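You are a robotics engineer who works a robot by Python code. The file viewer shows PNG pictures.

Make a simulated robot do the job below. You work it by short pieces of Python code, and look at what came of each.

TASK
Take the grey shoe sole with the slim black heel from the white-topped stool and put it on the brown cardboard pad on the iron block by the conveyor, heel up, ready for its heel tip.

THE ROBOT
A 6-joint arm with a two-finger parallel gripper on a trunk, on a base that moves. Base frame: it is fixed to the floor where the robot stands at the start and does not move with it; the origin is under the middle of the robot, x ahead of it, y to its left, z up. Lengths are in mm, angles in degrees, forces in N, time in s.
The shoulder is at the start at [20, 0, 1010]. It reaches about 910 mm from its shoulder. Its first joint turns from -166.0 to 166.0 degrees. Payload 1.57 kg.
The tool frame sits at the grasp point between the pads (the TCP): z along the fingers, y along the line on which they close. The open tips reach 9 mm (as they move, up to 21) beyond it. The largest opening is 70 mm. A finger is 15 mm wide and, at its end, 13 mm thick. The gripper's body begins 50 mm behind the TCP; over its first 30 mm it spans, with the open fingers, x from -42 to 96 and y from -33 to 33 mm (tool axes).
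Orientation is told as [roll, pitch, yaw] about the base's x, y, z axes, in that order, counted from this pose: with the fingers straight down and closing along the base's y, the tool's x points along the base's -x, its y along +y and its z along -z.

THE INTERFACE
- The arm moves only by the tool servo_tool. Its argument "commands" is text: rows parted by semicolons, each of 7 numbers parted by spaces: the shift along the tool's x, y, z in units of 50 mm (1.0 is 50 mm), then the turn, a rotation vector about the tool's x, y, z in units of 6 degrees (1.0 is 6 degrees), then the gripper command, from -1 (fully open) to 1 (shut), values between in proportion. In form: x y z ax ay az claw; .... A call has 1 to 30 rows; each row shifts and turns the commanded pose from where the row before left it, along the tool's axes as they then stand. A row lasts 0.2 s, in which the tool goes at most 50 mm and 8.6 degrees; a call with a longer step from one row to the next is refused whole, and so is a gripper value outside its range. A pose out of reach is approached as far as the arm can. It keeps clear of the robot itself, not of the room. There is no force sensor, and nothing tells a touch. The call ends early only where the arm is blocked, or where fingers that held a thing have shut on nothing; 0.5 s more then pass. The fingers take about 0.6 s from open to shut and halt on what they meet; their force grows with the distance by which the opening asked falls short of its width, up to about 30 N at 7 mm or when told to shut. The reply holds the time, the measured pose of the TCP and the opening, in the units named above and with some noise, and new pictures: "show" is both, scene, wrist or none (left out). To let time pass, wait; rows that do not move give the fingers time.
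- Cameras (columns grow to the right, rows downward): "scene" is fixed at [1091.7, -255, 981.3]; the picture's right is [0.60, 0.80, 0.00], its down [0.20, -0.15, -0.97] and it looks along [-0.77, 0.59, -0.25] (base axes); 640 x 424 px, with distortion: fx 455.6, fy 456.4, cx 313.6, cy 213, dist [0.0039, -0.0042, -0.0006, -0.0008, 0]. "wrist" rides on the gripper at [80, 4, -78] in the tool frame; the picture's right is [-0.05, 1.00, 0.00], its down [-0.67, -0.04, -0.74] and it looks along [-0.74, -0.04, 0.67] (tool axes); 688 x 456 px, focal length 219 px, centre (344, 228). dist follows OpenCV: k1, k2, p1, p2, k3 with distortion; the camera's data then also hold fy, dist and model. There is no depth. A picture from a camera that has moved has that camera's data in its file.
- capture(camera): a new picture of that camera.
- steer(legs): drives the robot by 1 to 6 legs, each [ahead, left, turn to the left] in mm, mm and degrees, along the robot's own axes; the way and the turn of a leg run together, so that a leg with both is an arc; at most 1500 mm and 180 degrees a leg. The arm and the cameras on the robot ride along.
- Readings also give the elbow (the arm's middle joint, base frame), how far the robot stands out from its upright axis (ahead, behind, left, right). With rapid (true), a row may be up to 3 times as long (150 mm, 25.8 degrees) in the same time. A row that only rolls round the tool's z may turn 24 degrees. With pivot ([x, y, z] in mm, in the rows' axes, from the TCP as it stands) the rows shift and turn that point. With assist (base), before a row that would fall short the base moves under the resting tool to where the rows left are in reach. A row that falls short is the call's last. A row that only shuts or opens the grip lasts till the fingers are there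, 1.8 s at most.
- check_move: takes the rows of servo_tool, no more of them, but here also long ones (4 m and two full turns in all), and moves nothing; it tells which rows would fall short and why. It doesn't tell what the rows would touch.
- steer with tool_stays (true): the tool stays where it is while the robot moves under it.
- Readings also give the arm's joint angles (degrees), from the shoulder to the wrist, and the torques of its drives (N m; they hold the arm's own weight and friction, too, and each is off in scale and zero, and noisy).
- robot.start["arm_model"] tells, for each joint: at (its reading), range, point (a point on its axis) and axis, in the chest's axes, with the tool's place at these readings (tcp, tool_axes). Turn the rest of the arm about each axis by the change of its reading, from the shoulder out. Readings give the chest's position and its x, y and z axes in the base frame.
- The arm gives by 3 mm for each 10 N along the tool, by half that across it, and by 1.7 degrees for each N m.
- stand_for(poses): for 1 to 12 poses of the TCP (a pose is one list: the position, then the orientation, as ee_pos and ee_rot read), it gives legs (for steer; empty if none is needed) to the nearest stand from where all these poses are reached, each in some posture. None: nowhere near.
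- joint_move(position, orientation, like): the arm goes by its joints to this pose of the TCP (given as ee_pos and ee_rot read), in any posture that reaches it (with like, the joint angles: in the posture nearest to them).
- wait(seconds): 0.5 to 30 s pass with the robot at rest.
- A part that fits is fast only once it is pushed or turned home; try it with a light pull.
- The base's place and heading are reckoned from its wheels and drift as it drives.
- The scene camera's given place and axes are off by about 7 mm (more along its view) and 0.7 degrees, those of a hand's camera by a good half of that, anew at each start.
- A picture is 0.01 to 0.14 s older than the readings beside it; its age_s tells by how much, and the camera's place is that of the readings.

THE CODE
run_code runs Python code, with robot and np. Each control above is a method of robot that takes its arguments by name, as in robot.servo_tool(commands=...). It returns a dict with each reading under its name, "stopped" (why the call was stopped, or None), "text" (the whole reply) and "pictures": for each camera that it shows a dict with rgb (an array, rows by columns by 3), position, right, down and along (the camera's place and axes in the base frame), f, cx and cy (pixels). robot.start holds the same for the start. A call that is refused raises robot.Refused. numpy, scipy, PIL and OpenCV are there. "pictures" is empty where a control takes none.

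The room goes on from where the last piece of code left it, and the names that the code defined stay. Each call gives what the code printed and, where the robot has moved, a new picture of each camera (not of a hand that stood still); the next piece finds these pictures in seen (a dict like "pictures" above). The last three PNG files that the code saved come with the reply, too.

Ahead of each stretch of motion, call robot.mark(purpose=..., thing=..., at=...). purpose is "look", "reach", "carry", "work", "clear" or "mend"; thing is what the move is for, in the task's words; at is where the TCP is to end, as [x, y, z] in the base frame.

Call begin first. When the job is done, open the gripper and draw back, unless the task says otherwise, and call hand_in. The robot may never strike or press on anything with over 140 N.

Request:
begin()

```text
The code runs in /workdir/runs/start0.
t: 0.0
ee_pos: [301.4, 227.2, 990.6]
ee_rot: [-0.1, 0.0, -0.1]
finger_gap: 70.0
joint angles: [-38.8, 2.4, 0.0, 125.0, 0.0, 52.6, 38.7]
joint torques: [-0.44, -11.74, -0.16, -7.82, -0.02, 0.04, -0.01]
elbow: [61.7, 34.5, 1370.6]
robot x, y, heading: [1.3, 0.4, -0.1]
stands out: [361.0, 326.0, 330.0, 285.0]
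chest position: [1.7, 1.4, 1008.6]
chest axes: [[1.0, 0.0, -0.0007], [0.0, 1.0, -0.0014], [0.0007, 0.0014, 1.0]]
at 0 s; pictures: scene, wrist
```

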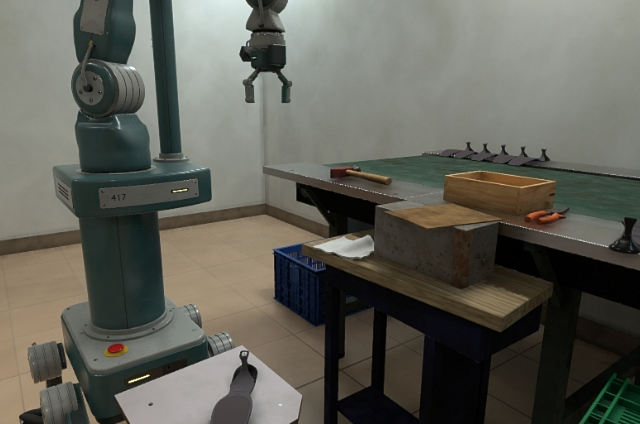

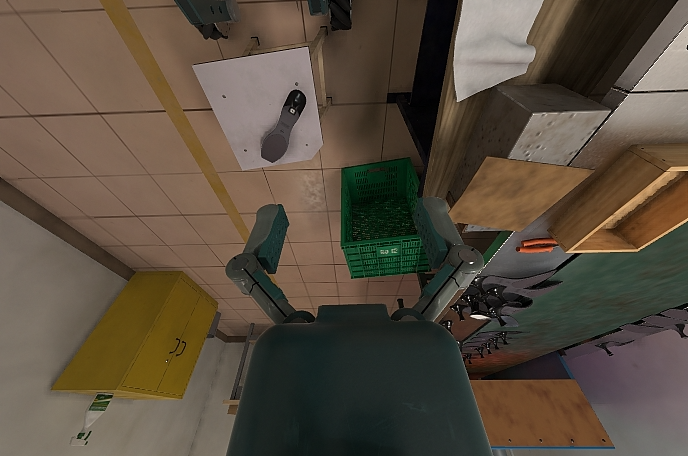

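```python
from PIL import Image
import cv2
st=robot.start
print({k:v for k,v in st.items() if k not in('pictures',)})
for k,p in st['pictures'].items():
    print(k,{a:b for a,b in p.items() if a!='rgb'})
S0=st['pictures']['scene'];W0=st['pictures']['wrist']
def crop(p,x0,y0,x1,y1,s,name,gain=1.0):
    im=p['rgb'][y0:y1,x0:x1]
    im=cv2.resize(np.ascontiguousarray(im),None,fx=s,fy=s,interpolation=cv2.INTER_CUBIC)
    if gain!=1: im=(255*(im/255.)**(1/gain)).astype(np.uint8)
    im=im.copy()
    step=10 if (x1-x0)<200 else 20
    for x in range((x0//step+1)*step,x1,step):
        X=int((x-x0+0.5)*s); cv2.line(im,(X,0),(X,6),(255,255,0),1); cv2.putText(im,str(x),(X-12,18),cv2.FONT_HERSHEY_SIMPLEX,0.35,(255,255,0),1)
    for y in range((y0//step+1)*step,y1,step):
        Y=int((y-y0+0.5)*s); cv2.line(im,(0,Y),(6,Y),(255,255,0),1); cv2.putText(im,str(y),(8,Y+4),cv2.FONT_HERSHEY_SIMPLEX,0.35,(255,255,0),1)
    Image.fromarray(im).save(name)
crop(S0,170,330,310,424,7,'a.png',1.4)
crop(W0,240,70,330,180,8,'b.png',1.4)
crop(S0,360,170,520,300,6,'c.png',1.4)
```

```text
{'stopped': None, 'text': 't: 0.0\nee_pos: [301.4, 227.2, 990.6]\nee_rot: [-0.1, 0.0, -0.1]\nfinger_gap: 70.0\njoint angles: [-38.8, 2.4, 0.0, 125.0, 0.0, 52.6, 38.7]\njoint torques: [-0.44, -11.74, -0.16, -7.82, -0.02, 0.04, -0.01]\nelbow: [61.7, 34.5, 1370.6]\nrobot x, y, heading: [1.3, 0.4, -0.1]\nstands out: [361.0, 326.0, 330.0, 285.0]\nchest position: [1.7, 1.4, 1008.6]\nchest axes: [[1.0, 0.0, -0.0007], [0.0, 1.0, -0.0014], [0.0007, 0.0014, 1.0]]', 't': 0.0, 'ee_pos': [301.4, 227.2, 990.6], 'ee_rot': [-0.1, 0.0, -0.1], 'finger_gap': 70.0, 'joint angles': [-38.8, 2.4, 0.0, 125.0, 0.0, 52.6, 38.7], 'joint torques': [-0.44, -11.74, -0.16, -7.82, -0.02, 0.04, -0.01], 'elbow': [61.7, 34.5, 1370.6], 'robot x, y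, heading': [1.3, 0.4, -0.1], 'stands out': [361.0, 326.0, 330.0, 285.0], 'chest position': [1.7, 1.4, 1008.6], 'chest axes': [[1.0, 0.0, -0.0007], [0.0, 1.0, -0.0014], [0.0007, 0.0014, 1.0]], 'arm_model': {'at': [-38.75, 2.4, 0.0, 124.98, 0.02, 52.61, 38.73], 'range': [[-164.0, 164.0], [-84.0, 118.0], [0.0, 0.0], [2.0, 147.0], [-164.0, 164.0], [-115.0, 115.0], [-172.0, 172.0]], 'point': [[19.4, -1.2, -166.4], [19.3, -1.5, 1.1], [22.8, 1.2, 109.7], [60.5, 31.3, 361.5], [149.5, 102.8, 322.3], [300.4, 224.0, 174.9], [300.5, 224.1, 104.9]], 'axis': [[0.0007, 0.0014, -1.0], [-0.626, 0.7799, 0.0007], [0.0, 0.0, 0.0], [-0.626, 0.7799, 0.0007], [0.6201, 0.4983, -0.6059], [-0.6258, 0.78, 0.001], [0.0007, 0.0019, -1.0]], 'slides': [False, False, False, False, False, False, False], 'tcp': [300.6, 224.4, -16.2], 'tool_axes': [[-1.0, -0.0001, -0.0007], [-0.0001, 1.0, 0.0019], [0.0007, 0.0019, -1.0]]}}
scene {'position': array([1091.7, -255. ,  981.3]), 'right': array([0.6044, 0.7967, 0.    ]), 'down': array([ 0.1958, -0.1485, -0.9693]), 'along': array([-0.7723,  0.5858, -0.2458]), 'f': 455.6, 'cx': 313.6, 'cy': 213.0, 'fy': 456.4, 'dist': array([ 0.0039, -0.0042, -0.0006, -0.0008,  0.    ]), 'model': 'radial', 'age_s': 0.089}
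wrist {'position': array([ 223.5,  231.7, 1068.5]), 'right': array([5.270e-02, 9.986e-01, 6.000e-04]), 'down': array([ 0.6669, -0.0357,  0.7443]), 'along': array([ 0.7433, -0.0388, -0.6678]), 'f': 219.0, 'cx': 344.0, 'cy': 228.0, 'age_s': 0.09}
at 0 s; pictures: a.png, b.png, c.png
```

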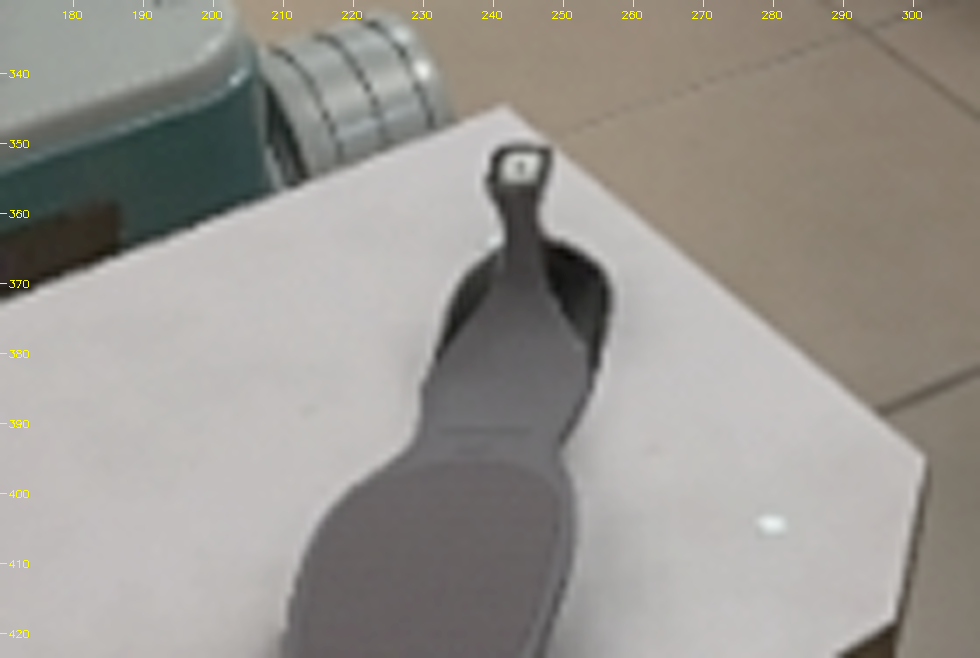

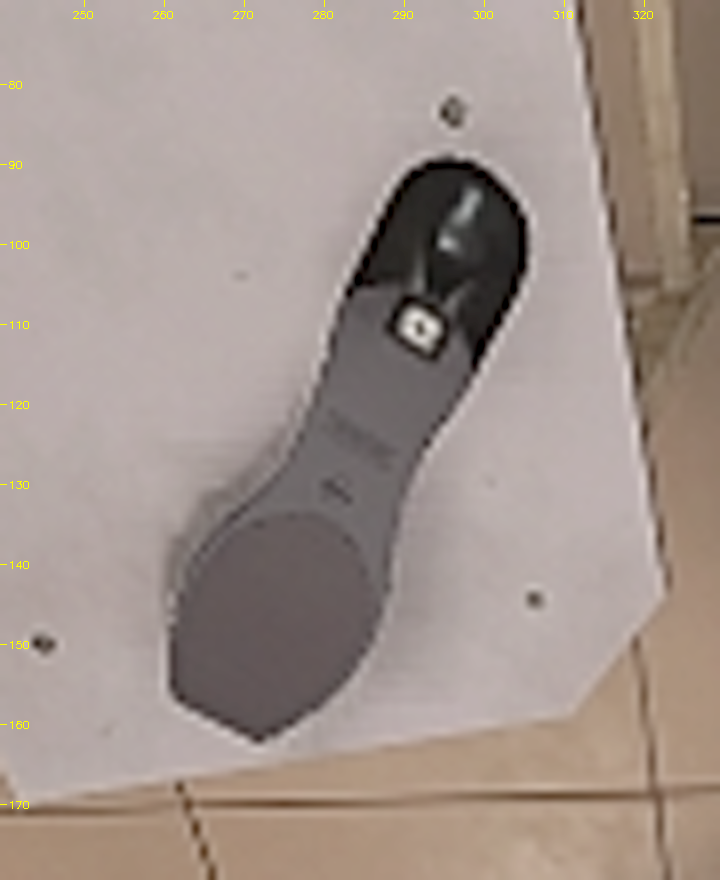

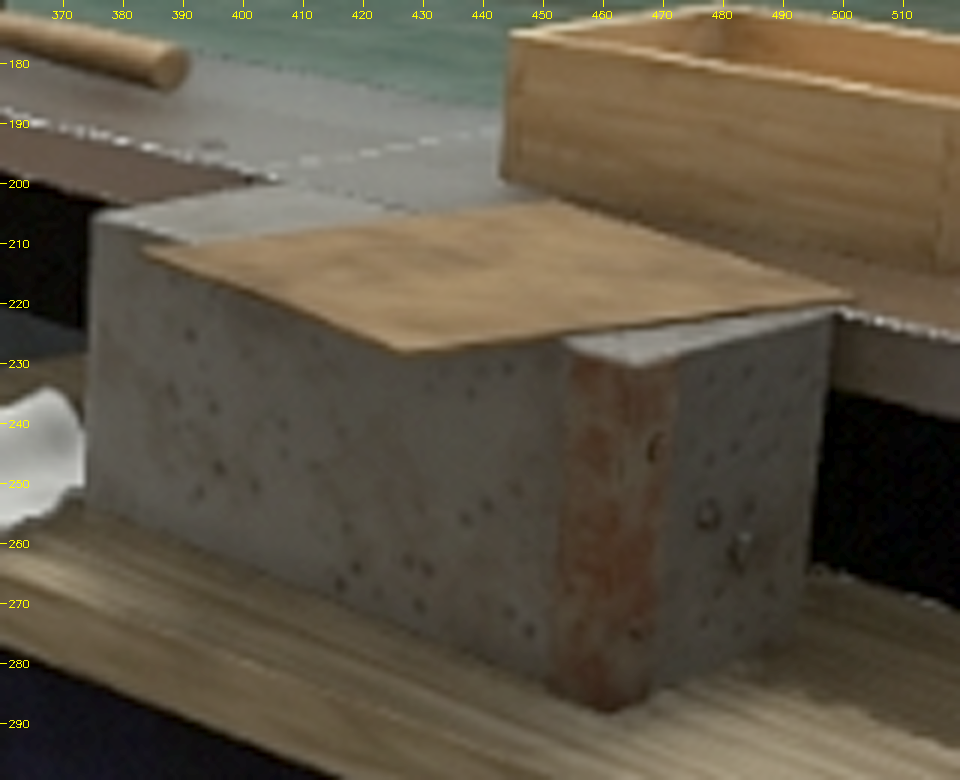

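```python
crop(W0,430,60,630,260,5,'a.png',1.4)
crop(W0,180,30,340,180,6,'b.png',1.4)
crop(S0,100,330,320,424,5,'c.png',1.4)
```

```text
at 0 s; pictures: a.png, b.png, c.png
```

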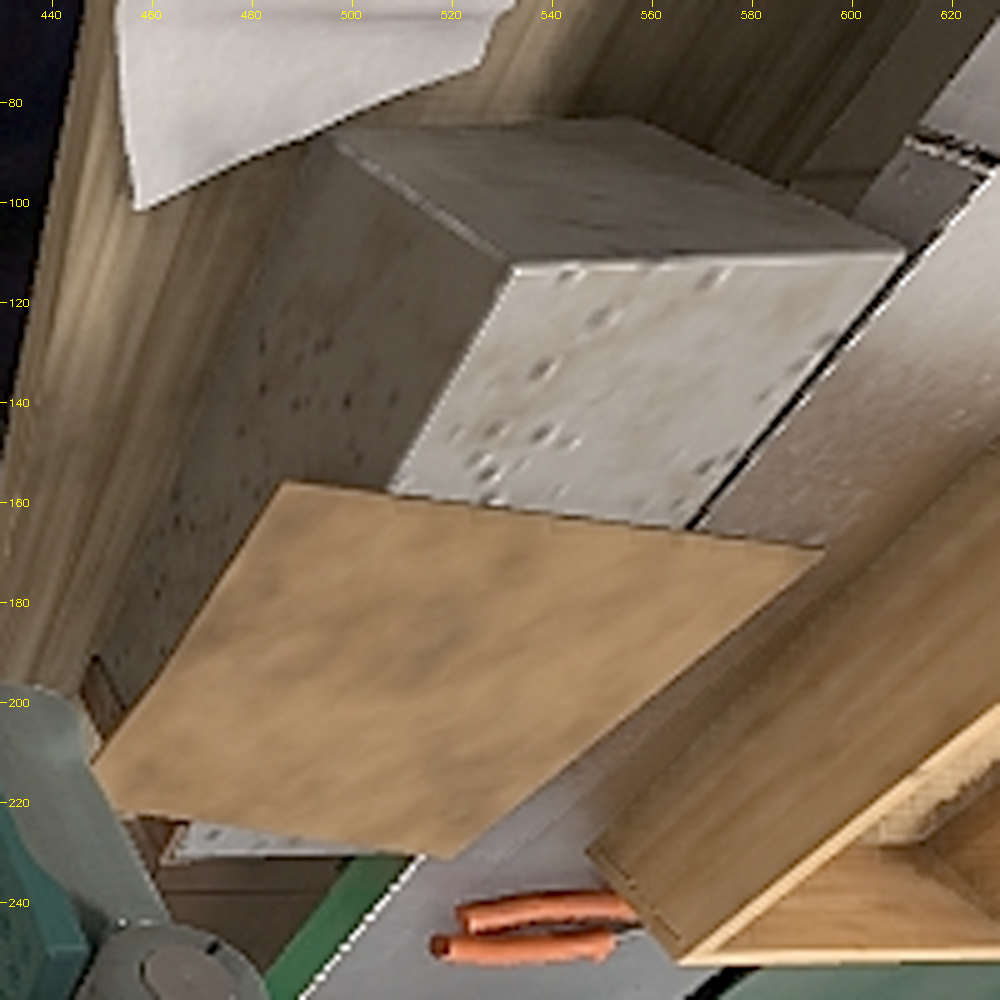

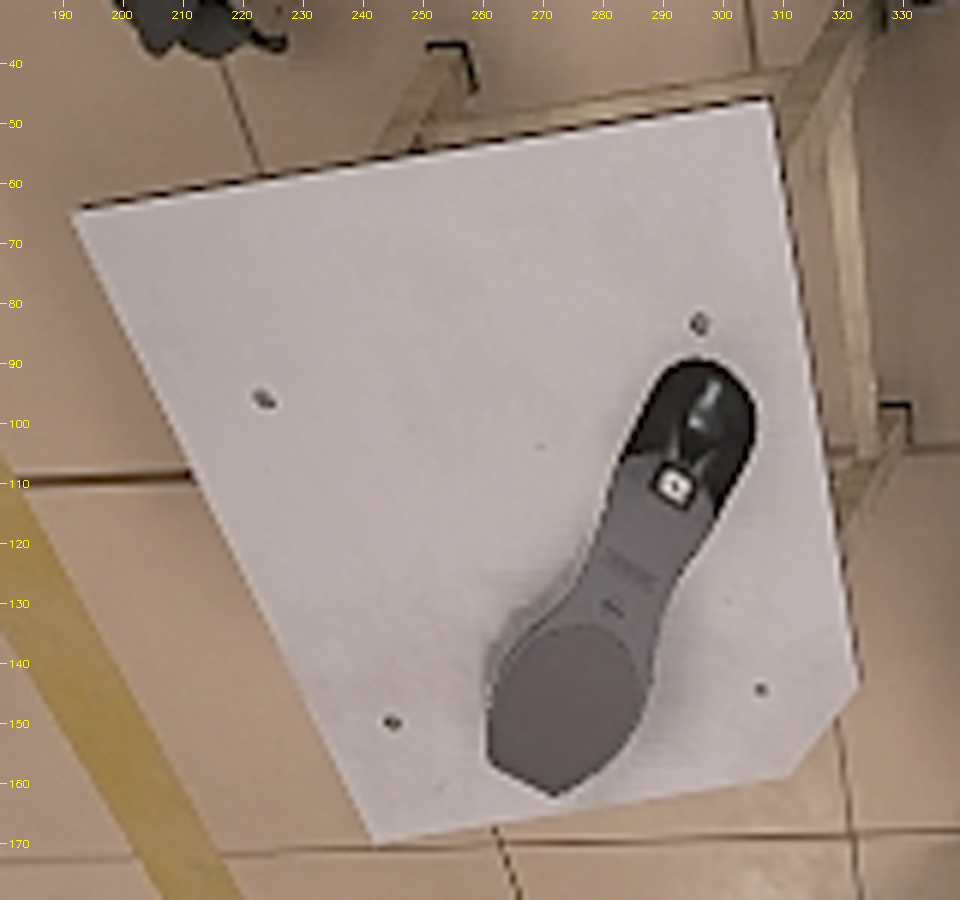

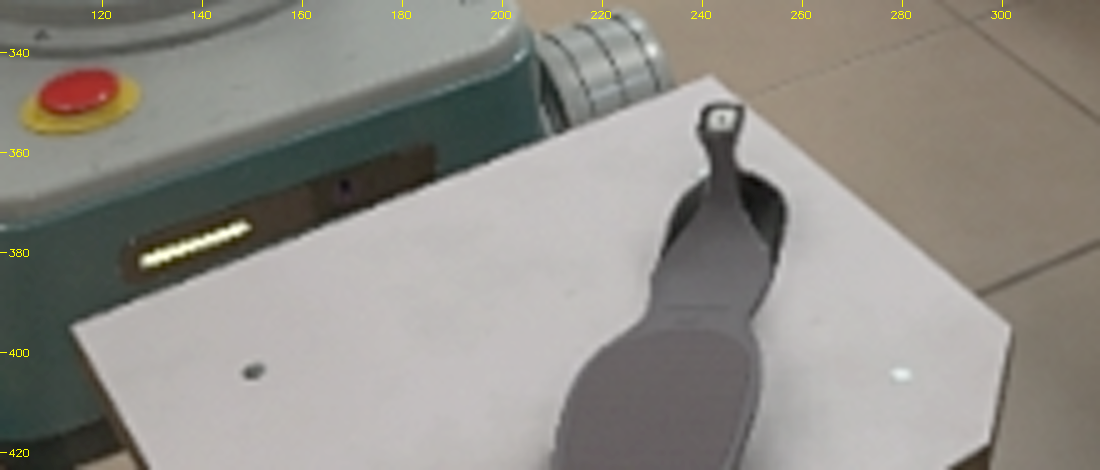

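```python
np.set_printoptions(precision=1,suppress=True)
def ray(p,u,v):
    fy=p.get('fy',p['f'])
    if 'dist' in p:
        K=np.array([[p['f'],0,p['cx']],[0,fy,p['cy']],[0,0,1.]])
        x,y=cv2.undistortPoints(np.array([[[u,v]]],float),K,np.array(p['dist'],float))[0,0]
    else: x,y=(u-p['cx'])/p['f'],(v-p['cy'])/fy
    d=np.array(p['along'])+x*np.array(p['right'])+y*np.array(p['down'])
    return np.array(p['position'],float),d/np.linalg.norm(d)
def tri(*obs):
    A=np.zeros((3,3));b=np.zeros(3);R=[]
    for p,u,v in obs:
        o,d=ray(p,u,v);M=np.eye(3)-np.outer(d,d);A+=M;b+=M@o;R.append((o,M))
    X=np.linalg.solve(A,b)
    return X,np.array([np.linalg.norm(M@(X-o)) for o,M in R])
def onz(p,u,v,z):
    o,d=ray(p,u,v);return o+d*(z-o[2])/d[2]
def proj(p,X):
    q=np.array(X,float)-p['position'];z=q@p['along']
    return np.array([p['cx']+p['f']*(q@p['right'])/z,p['cy']+p.get('fy',p['f'])*(q@p['down'])/z])
pairs={'stool near robot left':((241.8,344.5),(307.5,46)),'stool near robot right':((114,394.5),(191.8,65)),
'stool ch1':((301.8,395),(322.6,143.5)),'stool ch2':((297.5,417.7),(311,158.6)),
'screw':((279.8,404.3),(306.3,144.3)),'screw2':((150.3,403.7),(223.6,96)),'heel top':((243.9,353.3),(292,110.4)),
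'pad a':((383,211),(486,156)),'pad b':((452,202.7),(594.5,169)),'pad c':((501.5,219),(520,231.3)),'block':((374.6,205.3),(532,113)),'block2':((406,200),(610.5,109.7))}
for k,(a,b) in pairs.items(): print(k,*tri((S0,*a),(W0,*b)))
```

```text
stool near robot left [306.7 149.9 472.9] [0.6 0.6]
stool near robot right [ 325.1 -111.6  476.1] [0.9 0.9]
stool ch1 [522.1 153.6 473.2] [2. 2.]
stool ch2 [566.8 112.9 474.3] [2.1 2.1]
screw [521.5 107.4 474.7] [1.7 1.7]
screw2 [388.8 -69.3 476.5] [0.8 0.8]
heel top [413.5  99.2 522.4] [1.3 1.3]
pad a [418.8 448.1 744.5] [3.6 3.6]
pad b [453.7 642.9 743.2] [4. 4.]
pad c [607.8 599.5 745. ] [6. 6.]
block [356.1 485.7 740.8] [4.6 4.6]
block2 [357.5 592.1 740. ] [5. 5.]
at 0 s; pictures: none, as the robot has not moved
```

```python
pairs={'waistL':((229,392),(277,124.5)),'waistR':((249.6,393),(291,129.5)),'oval top':((239,395.3),(279,133.7)),'heel L':((232,381.5),(282.8,106.3)),'heel R':((254.7,383),(298.6,115.8)),'text':((239,391),(284.5,124.5))}
for k,(a,b) in pairs.items(): print(k,*tri((S0,*a),(W0,*b)))
for k,uv in {'back':(298,89.3),'toe1':(261,156),'toe2':(272,162.3),'hl':(282.8,106.3),'hr':(298.6,115.8),'wl':(277,124.5),'wr':(291,129.5),'bl':(263,140),'br':(286,150)}.items():
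    print(k,onz(W0,*uv,476),onz(W0,*uv,495))
for uv in [(486,156),(594.5,169),(520,231.3),(441,221)]: print(onz(W0,*uv,744))
for uv in [(383,211),(452,202.7),(501.5,219),(426.5,228.3)]: print(onz(S0,*uv,744))
for uv in [(532,113),(610.5,109.7),(463,232)]: print(onz(W0,*uv,741))
for uv in [(374.6,205.3),(406,200),(454,229),(470,230),(498,221)]: print(onz(S0,*uv,741))
def rect(p,z,x0,x1,y0,y1,s,name,gain=1.3):
    # top view: up = +x, left = +y
    ys=np.arange(y1,y0,-1/s);xs=np.arange(x1,x0,-1/s)
    Y,X=np.meshgrid(ys,xs);q=np.stack([X,Y,np.full_like(X,z)],-1)-p['position']
    d=q@p['along'];u=p['cx']+p['f']*(q@p['right'])/d;v=p['cy']+p.get('fy',p['f'])*(q@p['down'])/d
    im=cv2.remap(np.ascontiguousarray(p['rgb']),u.astype(np.float32),v.astype(np.float32),cv2.INTER_CUBIC)
    im=(255*(im/255.)**(1/gain)).astype(np.uint8)
    for x in range((int(x0)//50+1)*50,int(x1),50):
        r=int((x1-x)*s);cv2.line(im,(0,r),(im.shape[1],r),(0,255,255),1);cv2.putText(im,'x%d'%x,(2,r-2),0,0.4,(255,255,0),1)
    for y in range((int(y0)//50+1)*50,int(y1),50):
        c=int((y1-y)*s);cv2.line(im,(c,0),(c,im.shape[0]),(0,255,255),1);cv2.putText(im,'y%d'%y,(c+2,12),0,0.4,(255,255,0),1)
    Image.fromarray(im).save(name)
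rect(W0,480,280,620,-130,190,3,'a.png')
rect(W0,744,320,680,380,740,2.5,'b.png')
rect(S0,744,320,680,380,740,2.5,'c.png')
```

```text
waistL [457.1  44.6 489. ] [1.1 1.1]
waistR [474.1  75.9 483.2] [1.6 1.6]
oval top [480.4  47.9 494.4] [2.2 2.2]
heel L [418.7  68.8 478.5] [0.3 0.3]
heel R [443.9 102.3 475.3] [0.9 0.9]
text [459.8  62.6 484.7] [1.3 1.3]
back [384.6 114.2 476. ] [379.5 118.  495. ]
toe1 [550.7 -31.5 476. ] [540.2 -23.1 495. ]
toe2 [573.1  -5.2 476. ] [561.9   2.4 495. ]
hl [419.6  68.4 476. ] [413.3  73.7 495. ]
hr [444.1 103.2 476. ] [437.1 107.3 495. ]
wl [462.9  41.5 476. ] [455.2  47.6 495. ]
wr [477.9  75.5 476. ] [469.8  80.5 495. ]
bl [502.8  -9.6 476. ] [493.8  -1.8 495. ]
br [535.8  47.2 476. ] [525.8  53.1 495. ]
[422.1 452.4 744. ]
[456.8 648.  744. ]
[617.  609.2 744. ]
[573.3 421.6 744. ]
[422.7 440.3 744. ]
[463.4 625.7 744. ]
[614.3 582.3 744. ]
[566.6 408.6 744. ]
[359.2 490.8 741. ]
[360.5 598.  741. ]
[616.2 483.7 741. ]
[364.2 472.8 741. ]
[370.1 572.7 741. ]
[594.4 454.5 741. ]
[616.7 472.7 741. ]
[612.6 573.  741. ]
at 0 s; pictures: a.png, b.png, c.png
```

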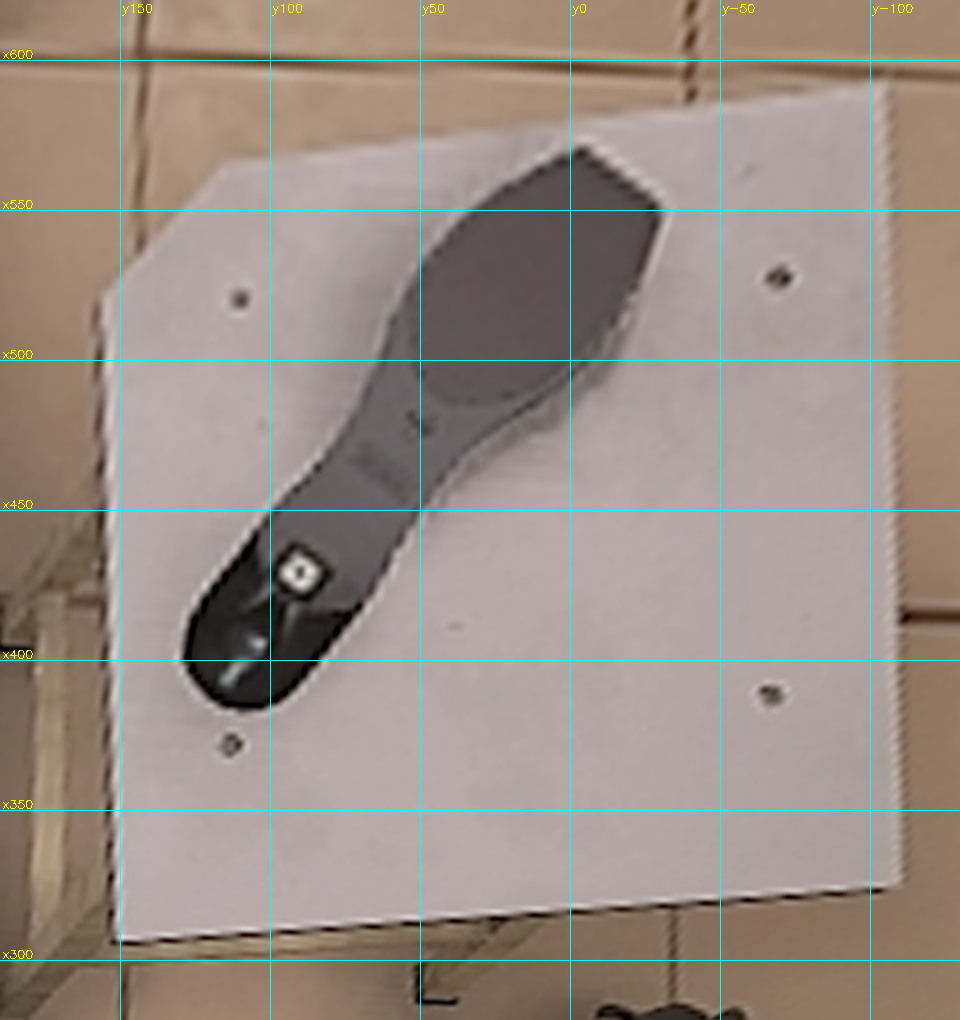

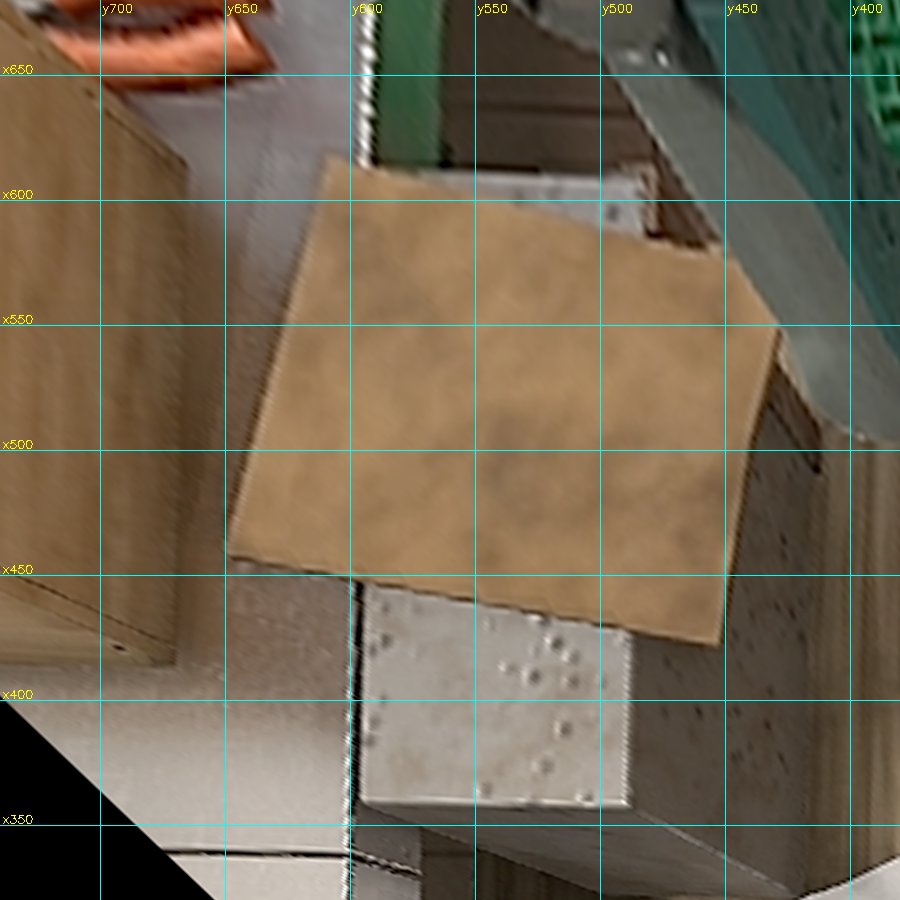

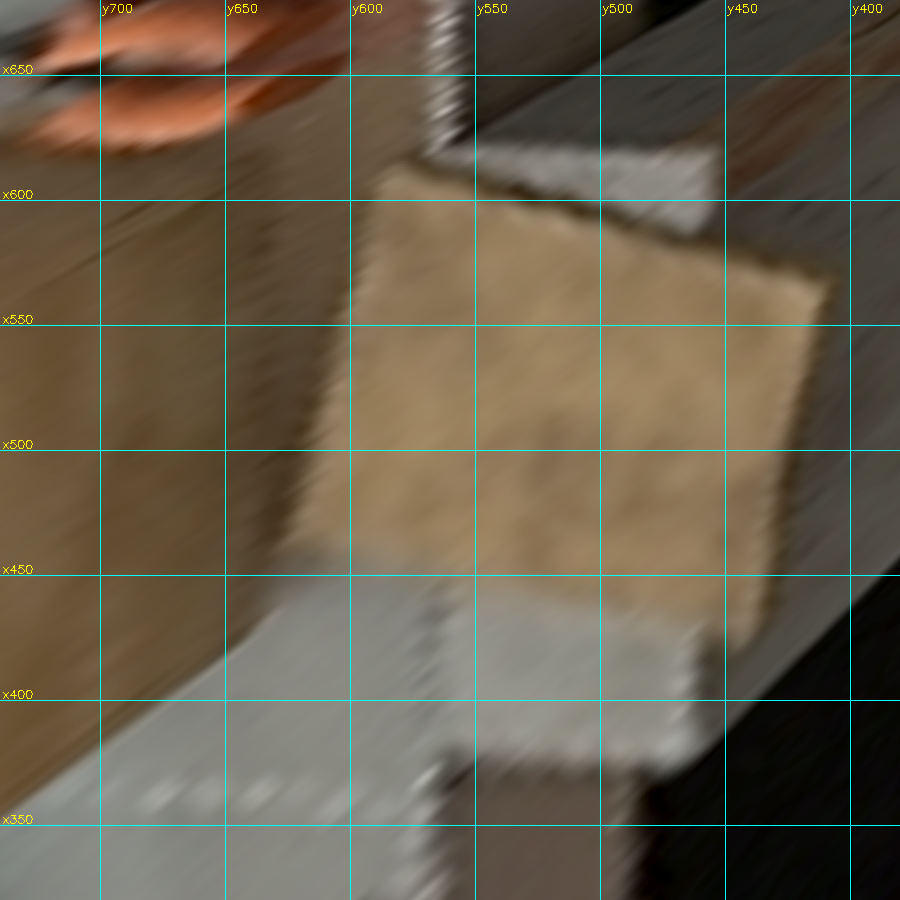

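```python
from scipy.spatial.transform import Rotation as Rot
from scipy.interpolate import CubicSpline, PchipInterpolator
R0=np.diag([-1.,1,-1])
def Rof(rpy): return Rot.from_euler('xyz',rpy,degrees=True).as_matrix()@R0
def rows_from(poses,claw):
    out=[]
    for i in range(1,len(poses)):
        (p0,r0),(p1,r1)=poses[i-1],poses[i]
        A,B=Rof(r0),Rof(r1)
        d=A.T@(np.array(p1)-np.array(p0))/50
        w=Rot.from_matrix(A.T@B).as_rotvec(degrees=True)/6
        c=claw[i-1] if hasattr(claw,'__len__') else claw
        out.append(' '.join('%.4f'%v for v in [*d,*w,c]))
    return '; '.join(out)
def ease(n,ramp=3):
    v=np.array([min(1,(i+1)/(ramp+1),(n-i)/(ramp+1)) for i in range(n)])
    return np.r_[0,np.cumsum(v)/v.sum()]
def line(p0,r0,p1,r1,n,ramp=3):
    p0,r0,p1,r1=[np.array(a,float) for a in(p0,r0,p1,r1)]
    return [(p0+(p1-p0)*s,r0+(r1-r0)*s) for s in ease(n,ramp)]
cur=robot.start
P=line(cur['ee_pos'],cur['ee_rot'],[464,62,585],[0,0,143],21)
cmd=rows_from(P,-1)
print(robot.check_move(commands=cmd)['text'])
P2=[(cur['ee_pos'],cur['ee_rot']),([464,62,585],[0,0,143]),([464,62,495],[0,0,143]),([464,100,800],[0,0,110]),([530,540,820],[0,0,39]),([530,540,764],[0,0,39])]
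print(robot.check_move(commands=rows_from(P2,-1))['text'])
```

```text
every row is in reach
would fall short: row 4, 5 (row 4: the arm is stretched; short by 20.0 mm and 3.0 degrees; no clear posture reaches the last pose from here; it does with the base 71.0 mm ahead and 71.0 to the left; it does with the tool turned by [30.0, -3.0, 0.0] degrees about the base axes; with assist the robot looks for a place from which the rows are in reach)
at 0 s; pictures: scene, wrist
```

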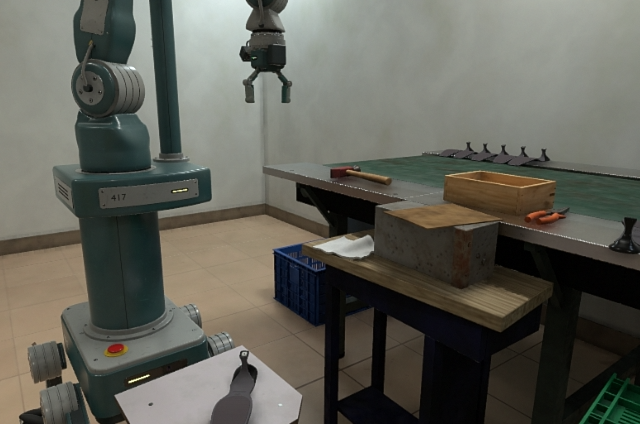

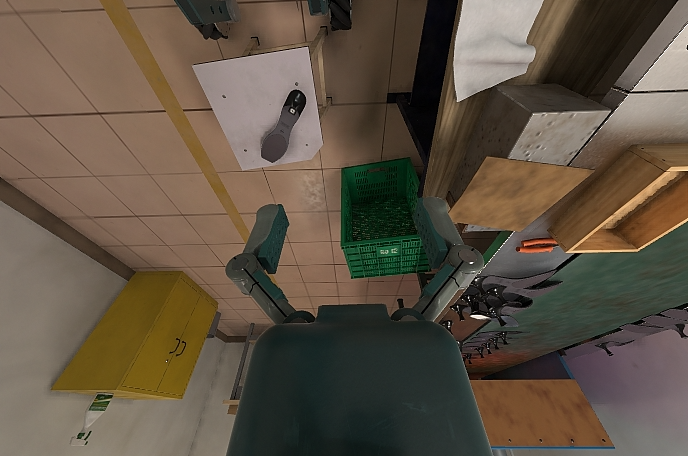

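```python
P2=[(cur['ee_pos'],cur['ee_rot']),([484,47,575],[0,-18,143]),([464,62,495],[0,-18,143]),([464,100,700],[0,-18,120]),([480,300,820],[0,-18,80]),([530,540,820],[0,-18,39]),([530,540,764],[0,-18,39]),([540,550,764],[0,-18,39])]
print(robot.check_move(commands=rows_from(P2,-1))['text'])
P=line(cur['ee_pos'],cur['ee_rot'],[484,47,575],[0,-18,143],21)
cmd=rows_from(P,-1)
print(robot.check_move(commands=cmd)['text'])
print(cmd.replace('; ','\n'))
# table edge near the way
for uv in [(303,243),(501,318),(552,283)]: print(onz(S0,*uv,625))
print(tri((S0,373.5,254),(W0,497,86)))
for uv in [(446,60),(423,195)]: print(onz(W0,*uv,625))
```

```text
every row is in reach
every row is in reach
-0.0508 -0.0498 0.1155 -0.0010 -0.0422 -0.3312 -1.0000
-0.0971 -0.1030 0.2315 -0.0062 -0.0844 -0.6623 -1.0000
-0.1315 -0.1643 0.3484 -0.0202 -0.1265 -0.9934 -1.0000
-0.1454 -0.2368 0.4661 -0.0472 -0.1685 -1.3239 -1.0000
-0.1029 -0.2564 0.4671 -0.0703 -0.1683 -1.3230 -1.0000
-0.0581 -0.2710 0.4666 -0.0934 -0.1682 -1.3216 -1.0000
-0.0117 -0.2804 0.4645 -0.1164 -0.1681 -1.3198 -1.0000
0.0356 -0.2844 0.4608 -0.1394 -0.1679 -1.3176 -1.0000
0.0828 -0.2829 0.4556 -0.1624 -0.1678 -1.3150 -1.0000
0.1293 -0.2759 0.4490 -0.1853 -0.1677 -1.3120 -1.0000
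0.1743 -0.2637 0.4411 -0.2082 -0.1675 -1.3086 -1.0000
0.2170 -0.2464 0.4321 -0.2310 -0.1674 -1.3048 -1.0000
0.2567 -0.2243 0.4222 -0.2537 -0.1673 -1.3006 -1.0000
0.2928 -0.1979 0.4118 -0.2764 -0.1672 -1.2960 -1.0000
0.3248 -0.1678 0.4011 -0.2990 -0.1670 -1.2910 -1.0000
0.3522 -0.1343 0.3904 -0.3215 -0.1669 -1.2856 -1.0000
0.3746 -0.0983 0.3801 -0.3439 -0.1668 -1.2798 -1.0000
0.3918 -0.0604 0.3706 -0.3661 -0.1666 -1.2737 -1.0000
0.3028 -0.0160 0.2715 -0.2892 -0.1250 -0.9510 -1.0000
0.2045 0.0041 0.1783 -0.1997 -0.0833 -0.6318 -1.0000
0.1027 0.0070 0.0883 -0.1019 -0.0417 -0.3153 -1.0000
[201.3 386.8 625. ]
[728.2 413.2 625. ]
[707.3 629.9 625. ]
(array([355.2, 491. , 620.3]), array([6.3, 6.3]))
[315.3 394.2 625. ]
[599.9 417.6 625. ]
at 0 s; pictures: scene, wrist
```

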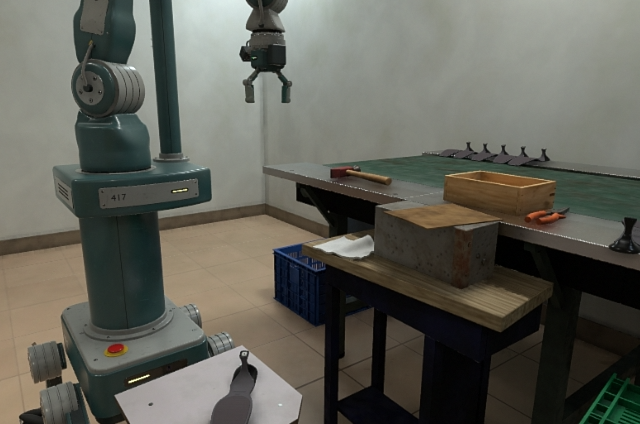

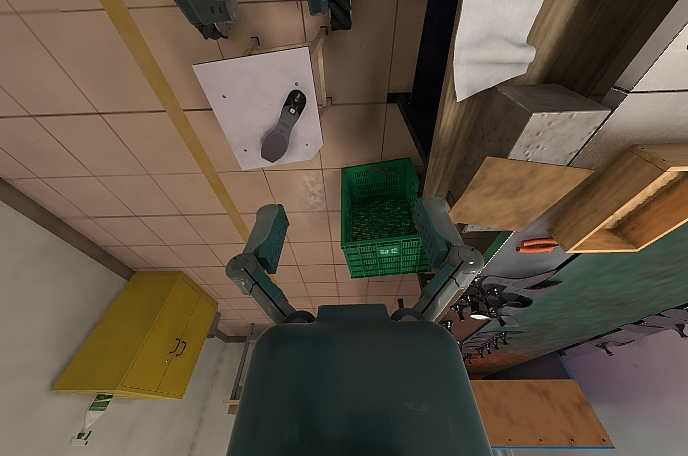

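```python
robot.mark(purpose='reach',thing='grey shoe sole with the slim black heel',at=[467,59,494])
H=([489,43,575],[0,-18,143])
cur=robot.servo_tool(commands=rows_from(line(cur['ee_pos'],cur['ee_rot'],*H,21),-1),show='both')
print(cur['text'])
```

```text
t: 5.2
ee_pos: [488.3, 43.5, 576.3]
ee_rot: [0.2, -18.0, 143.2]
finger_gap: 70.0
joint angles: [-0.8, 72.3, 0.0, 87.6, 18.6, 35.9, -159.0]
joint torques: [0.08, -26.4, -0.2, -3.3, 0.02, 0.37, 0.06]
elbow: [376.6, 4.4, 1083.4]
joints allow a turn about the tool's z of: [330.0, -10.0]
robot x, y, heading: [1.3, 0.4, -0.1]
stands out: [596.0, 324.0, 329.0, 285.0]
chest position: [1.7, 2.1, 1009.2]
chest axes: [[1.0, 0.0, -0.0017], [0.0, 1.0, -0.0008], [0.0017, 0.0008, 1.0]]
at 5 s; pictures: scene, wrist
```

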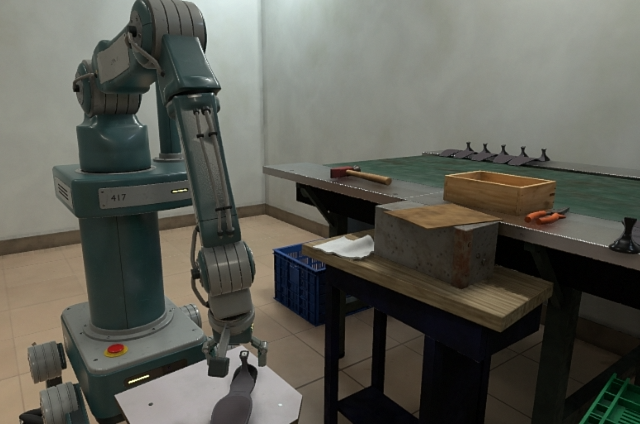

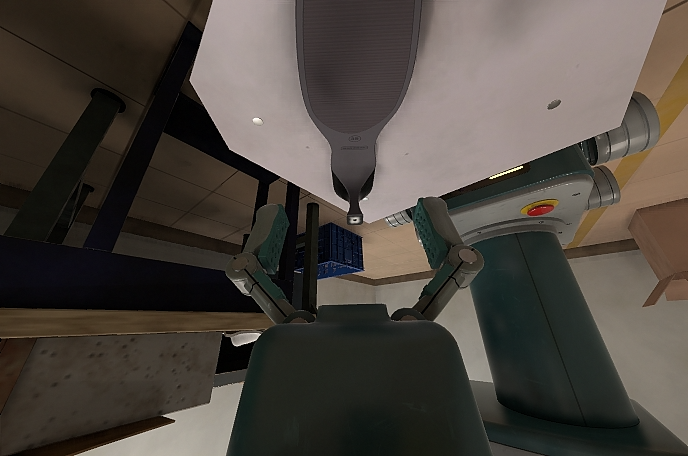

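```python
W1=seen['wrist'];S1=seen['scene']
print({a:b for a,b in W1.items() if a!='rgb'})
crop(W1,295,105,415,235,8,'a.png',1.5)
crop(W1,170,0,350,160,5,'b.png',1.3)
crop(W1,520,0,688,130,5,'c.png',1.3)
```

```text
{'position': array([566.4, -19.8, 626.7]), 'right': array([-0.6, -0.8,  0. ]), 'down': array([-0.3,  0.3,  0.9]), 'along': array([-0.7,  0.6, -0.4]), 'f': 219.0, 'cx': 344.0, 'cy': 228.0, 'age_s': 0.104}
at 5 s; pictures: a.png, b.png, c.png
```

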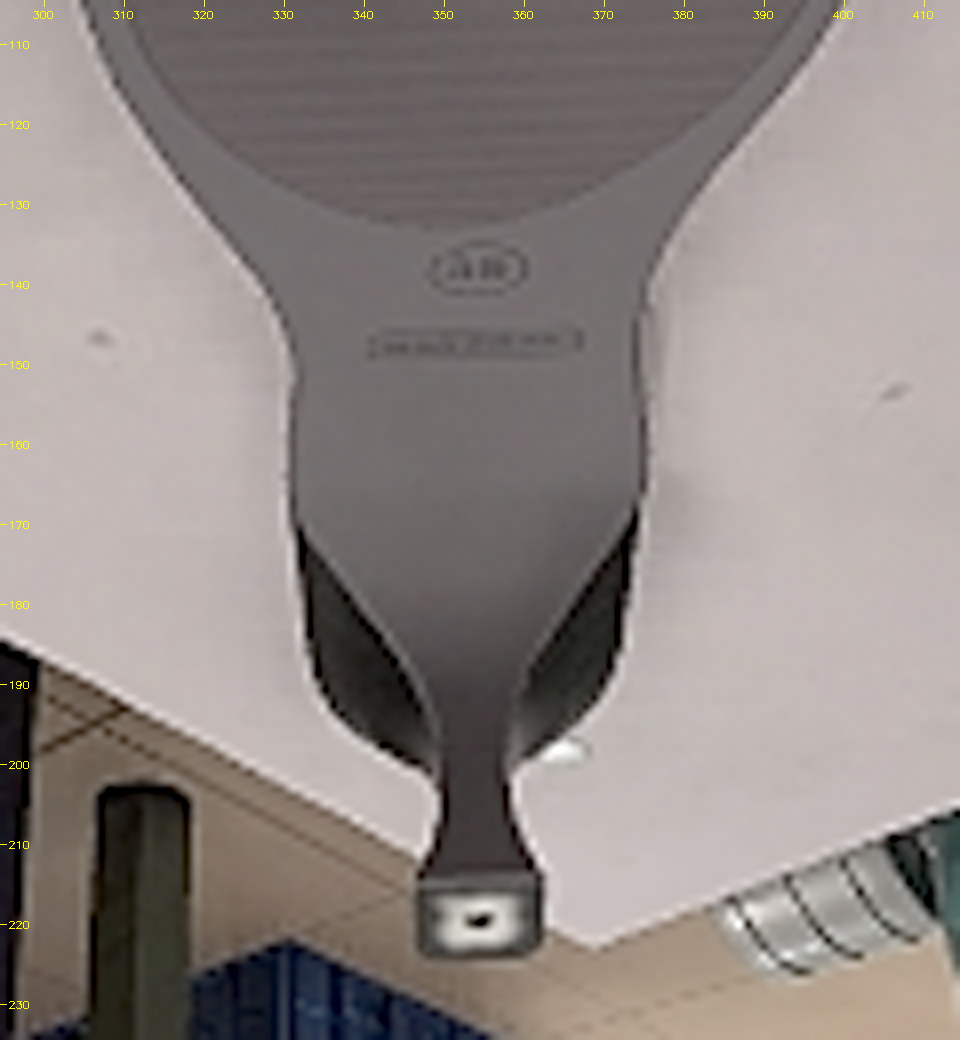

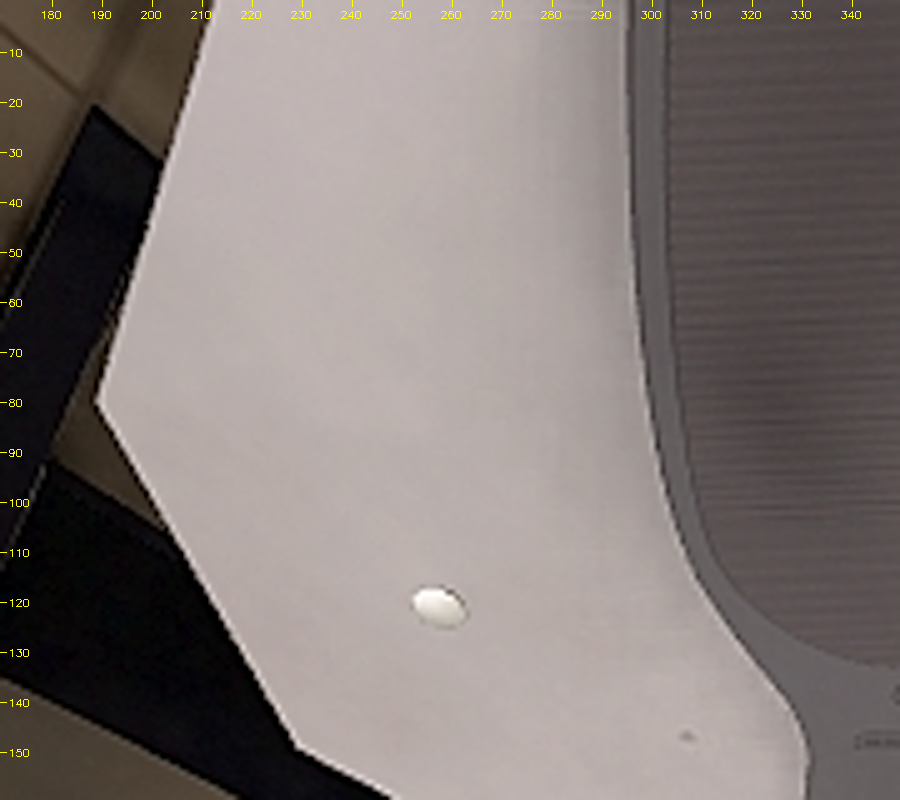

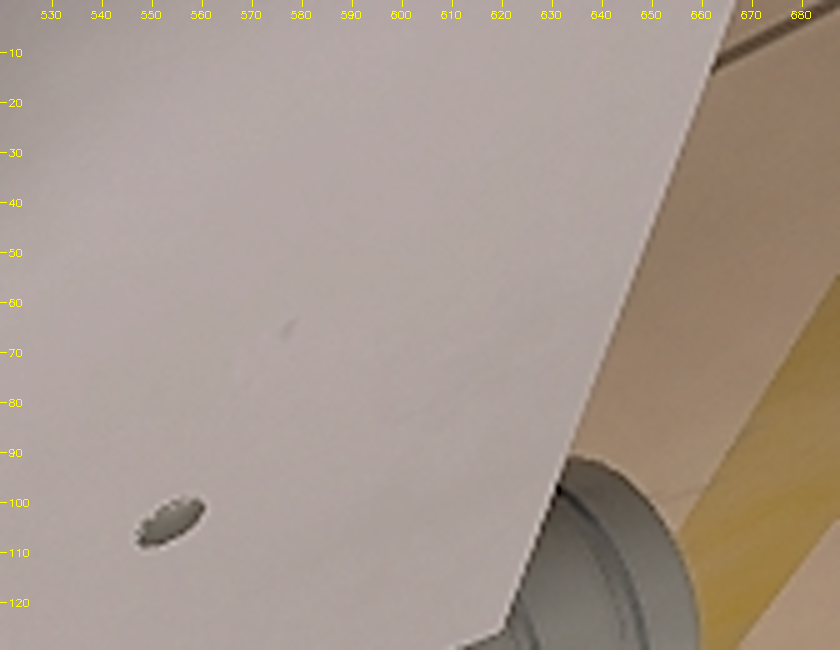

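```python
obs={
'cornerL':dict(S0=(241.8,344.5),W0=(307.5,46),W1=(369,222.8)),
'cornerR':dict(S0=(114,394.5),W0=(191.8,65),W1=(620.3,125.3)),
'ch1':dict(S0=(301.8,395),W0=(322.6,143.5),W1=(229,149)),
'ch2':dict(S0=(297.5,417.7),W0=(311,158.6),W1=(188.8,80)),
'screw':dict(S0=(279.8,404.3),W0=(306.3,144.3),W1=(257.3,121)),
'screw2':dict(S0=(150.3,403.7),W0=(223.6,96),W1=(553.8,104)),
'screw3':dict(W0=(296.1,83.4),W1=(364.8,198)),
'spot1':dict(W0=(269.6,103.8),W1=(406.2,153.5)),
'spot2':dict(W0=(300.6,129.6),W1=(306.9,146.7)),
'heeltop':dict(S0=(243.9,353.3),W0=(292,110.4),W1=(354.4,219.4)),
'text':dict(S0=(239,391),W0=(284.4,124.4),W1=(353.9,147.5)),
'num':dict(W0=(281.6,130.7),W1=(354.3,138)),
'heelL':dict(W0=(282.8,106.3),W1=(374.5,167)),
'heelR':dict(W0=(298.6,115.8),W1=(331.2,169.5)),
'pad a':dict(S0=(383,211),W0=(486,156)),'pad b':dict(S0=(452,202.7),W0=(594.5,169)),'pad c':dict(S0=(501.5,219),W0=(520,231.3)),
'block':dict(S0=(374.6,205.3),W0=(532,113)),'block2':dict(S0=(406,200),W0=(610.5,109.7))}
cams=dict(S0=S0,W0=W0,W1=W1)
for k,o in obs.items():
    if 'W1' in o: print(k,*tri((W0,*o['W0']),(W1,*o['W1'])))
crop(W1,0,320,240,456,4,'a.png',1.8)
crop(S1,195,310,285,390,10,'b.png',1.5)
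crop(S0,230,40,305,110,10,'c.png',1.5)
```

```text
cornerL [303.8 148.6 481.8] [3.6 3.6]
cornerR [ 324.5 -109.3  482.9] [2.3 2.3]
ch1 [516.4 155.1 481.7] [2.6 2.6]
ch2 [561.2 114.9 481. ] [2.9 2.9]
screw [516.2 108.9 482.2] [2.7 2.7]
screw2 [386.9 -66.7 484.5] [2.1 2.1]
screw3 [369.1 110.9 482.4] [3.2 3.2]
spot1 [408.8  36.8 483.1] [2.9 2.9]
spot2 [474.1 100.4 482.7] [3.4 3.4]
heeltop [409.2  99.5 530.6] [3.6 3.6]
text [454.9  63.3 492.9] [3.3 3.3]
num [467.7  53.6 499.2] [3.5 3.5]
heelL [414.8  68.1 485.5] [3.4 3.4]
heelR [438.9 103.  484.8] [2.9 2.9]
at 5 s; pictures: a.png, b.png, c.png
```

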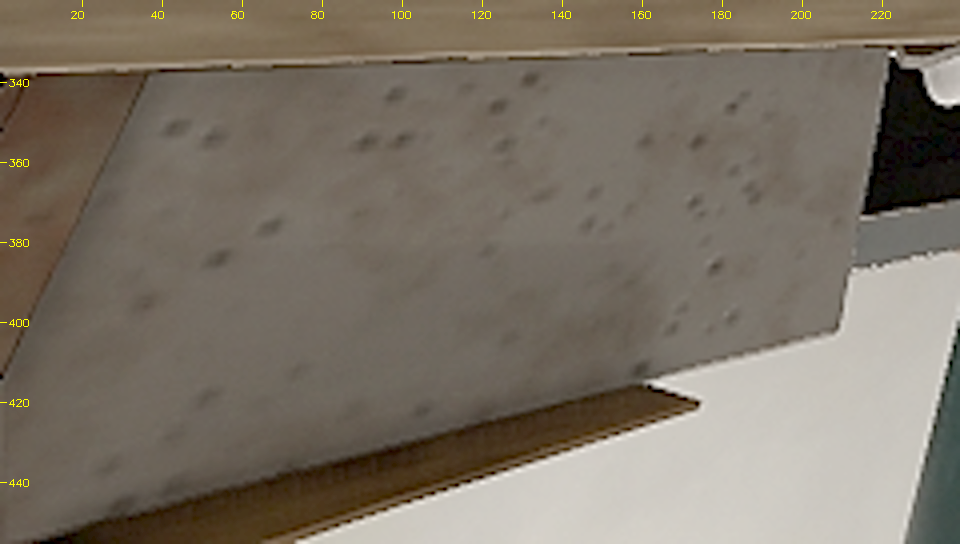

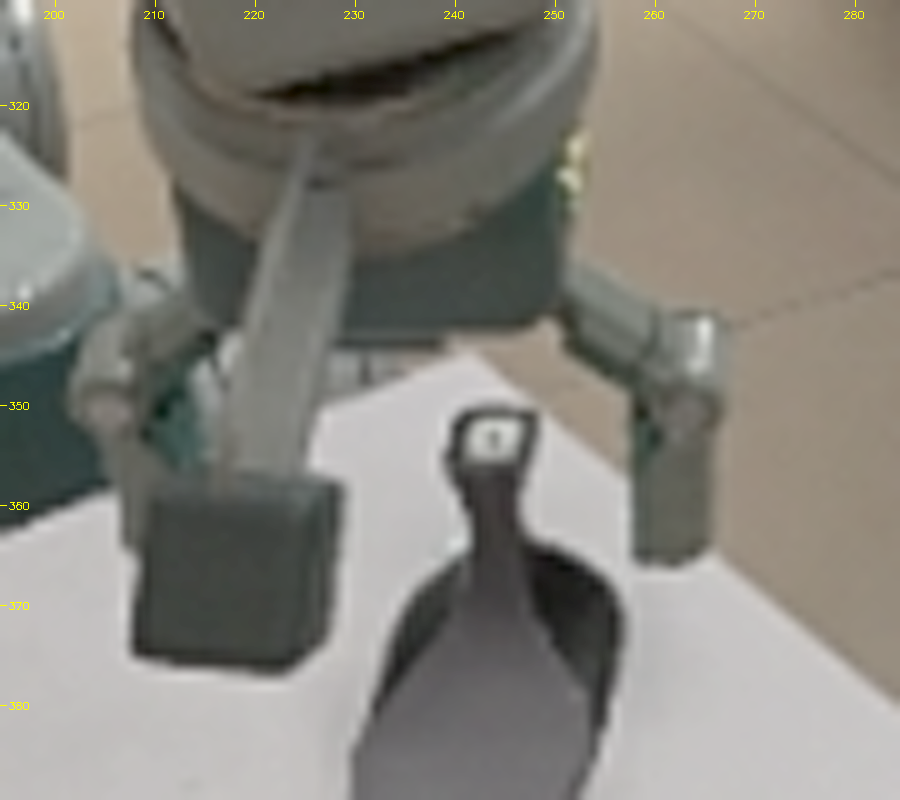

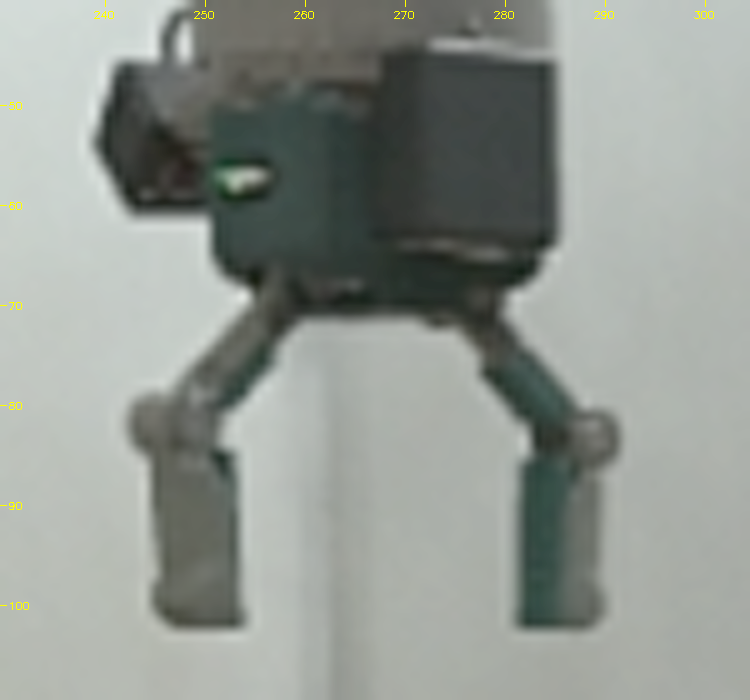

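```python
def toolpt(r,q): return np.array(r['ee_pos'])+Rof(r['ee_rot'])@np.array(q,float)
for q in [(7.5,35,9),(7.5,-35,9),(-7.5,35,9),(-7.5,-35,9),(7.5,48,9),(7.5,-48,9),(0,0,0)]:
    print(q,proj(W1,toolpt(cur,q)),proj(S0,toolpt(robot.start,q)),proj(S0,toolpt(cur,q)))
crop(W1,220,190,310,290,9,'a.png',1.6)
crop(W1,400,185,490,285,9,'b.png',1.6)
crop(W0,220,185,490,335,4,'c.png',1.6)
```

```text
(7.5, 35, 9) [412.5 191.8] [278.8  97.2] [213.7 362.3]
(7.5, -35, 9) [276.7 197.3] [248.3  97.1] [257.  362.3]
(-7.5, 35, 9) [407.7 213. ] [282.9  97.2] [215.4 355. ]
(-7.5, -35, 9) [284.1 217.5] [252.1  97.1] [257.9 354.9]
(7.5, 48, 9) [438.5 190.8] [284.2  97.2] [205.7 362.3]
(7.5, -48, 9) [252.2 198.3] [242.3  97.1] [265.  362.3]
(0, 0, 0) [344.5 217.3] [265.8  92.4] [235.5 354.8]
at 5 s; pictures: a.png, b.png, c.png
```

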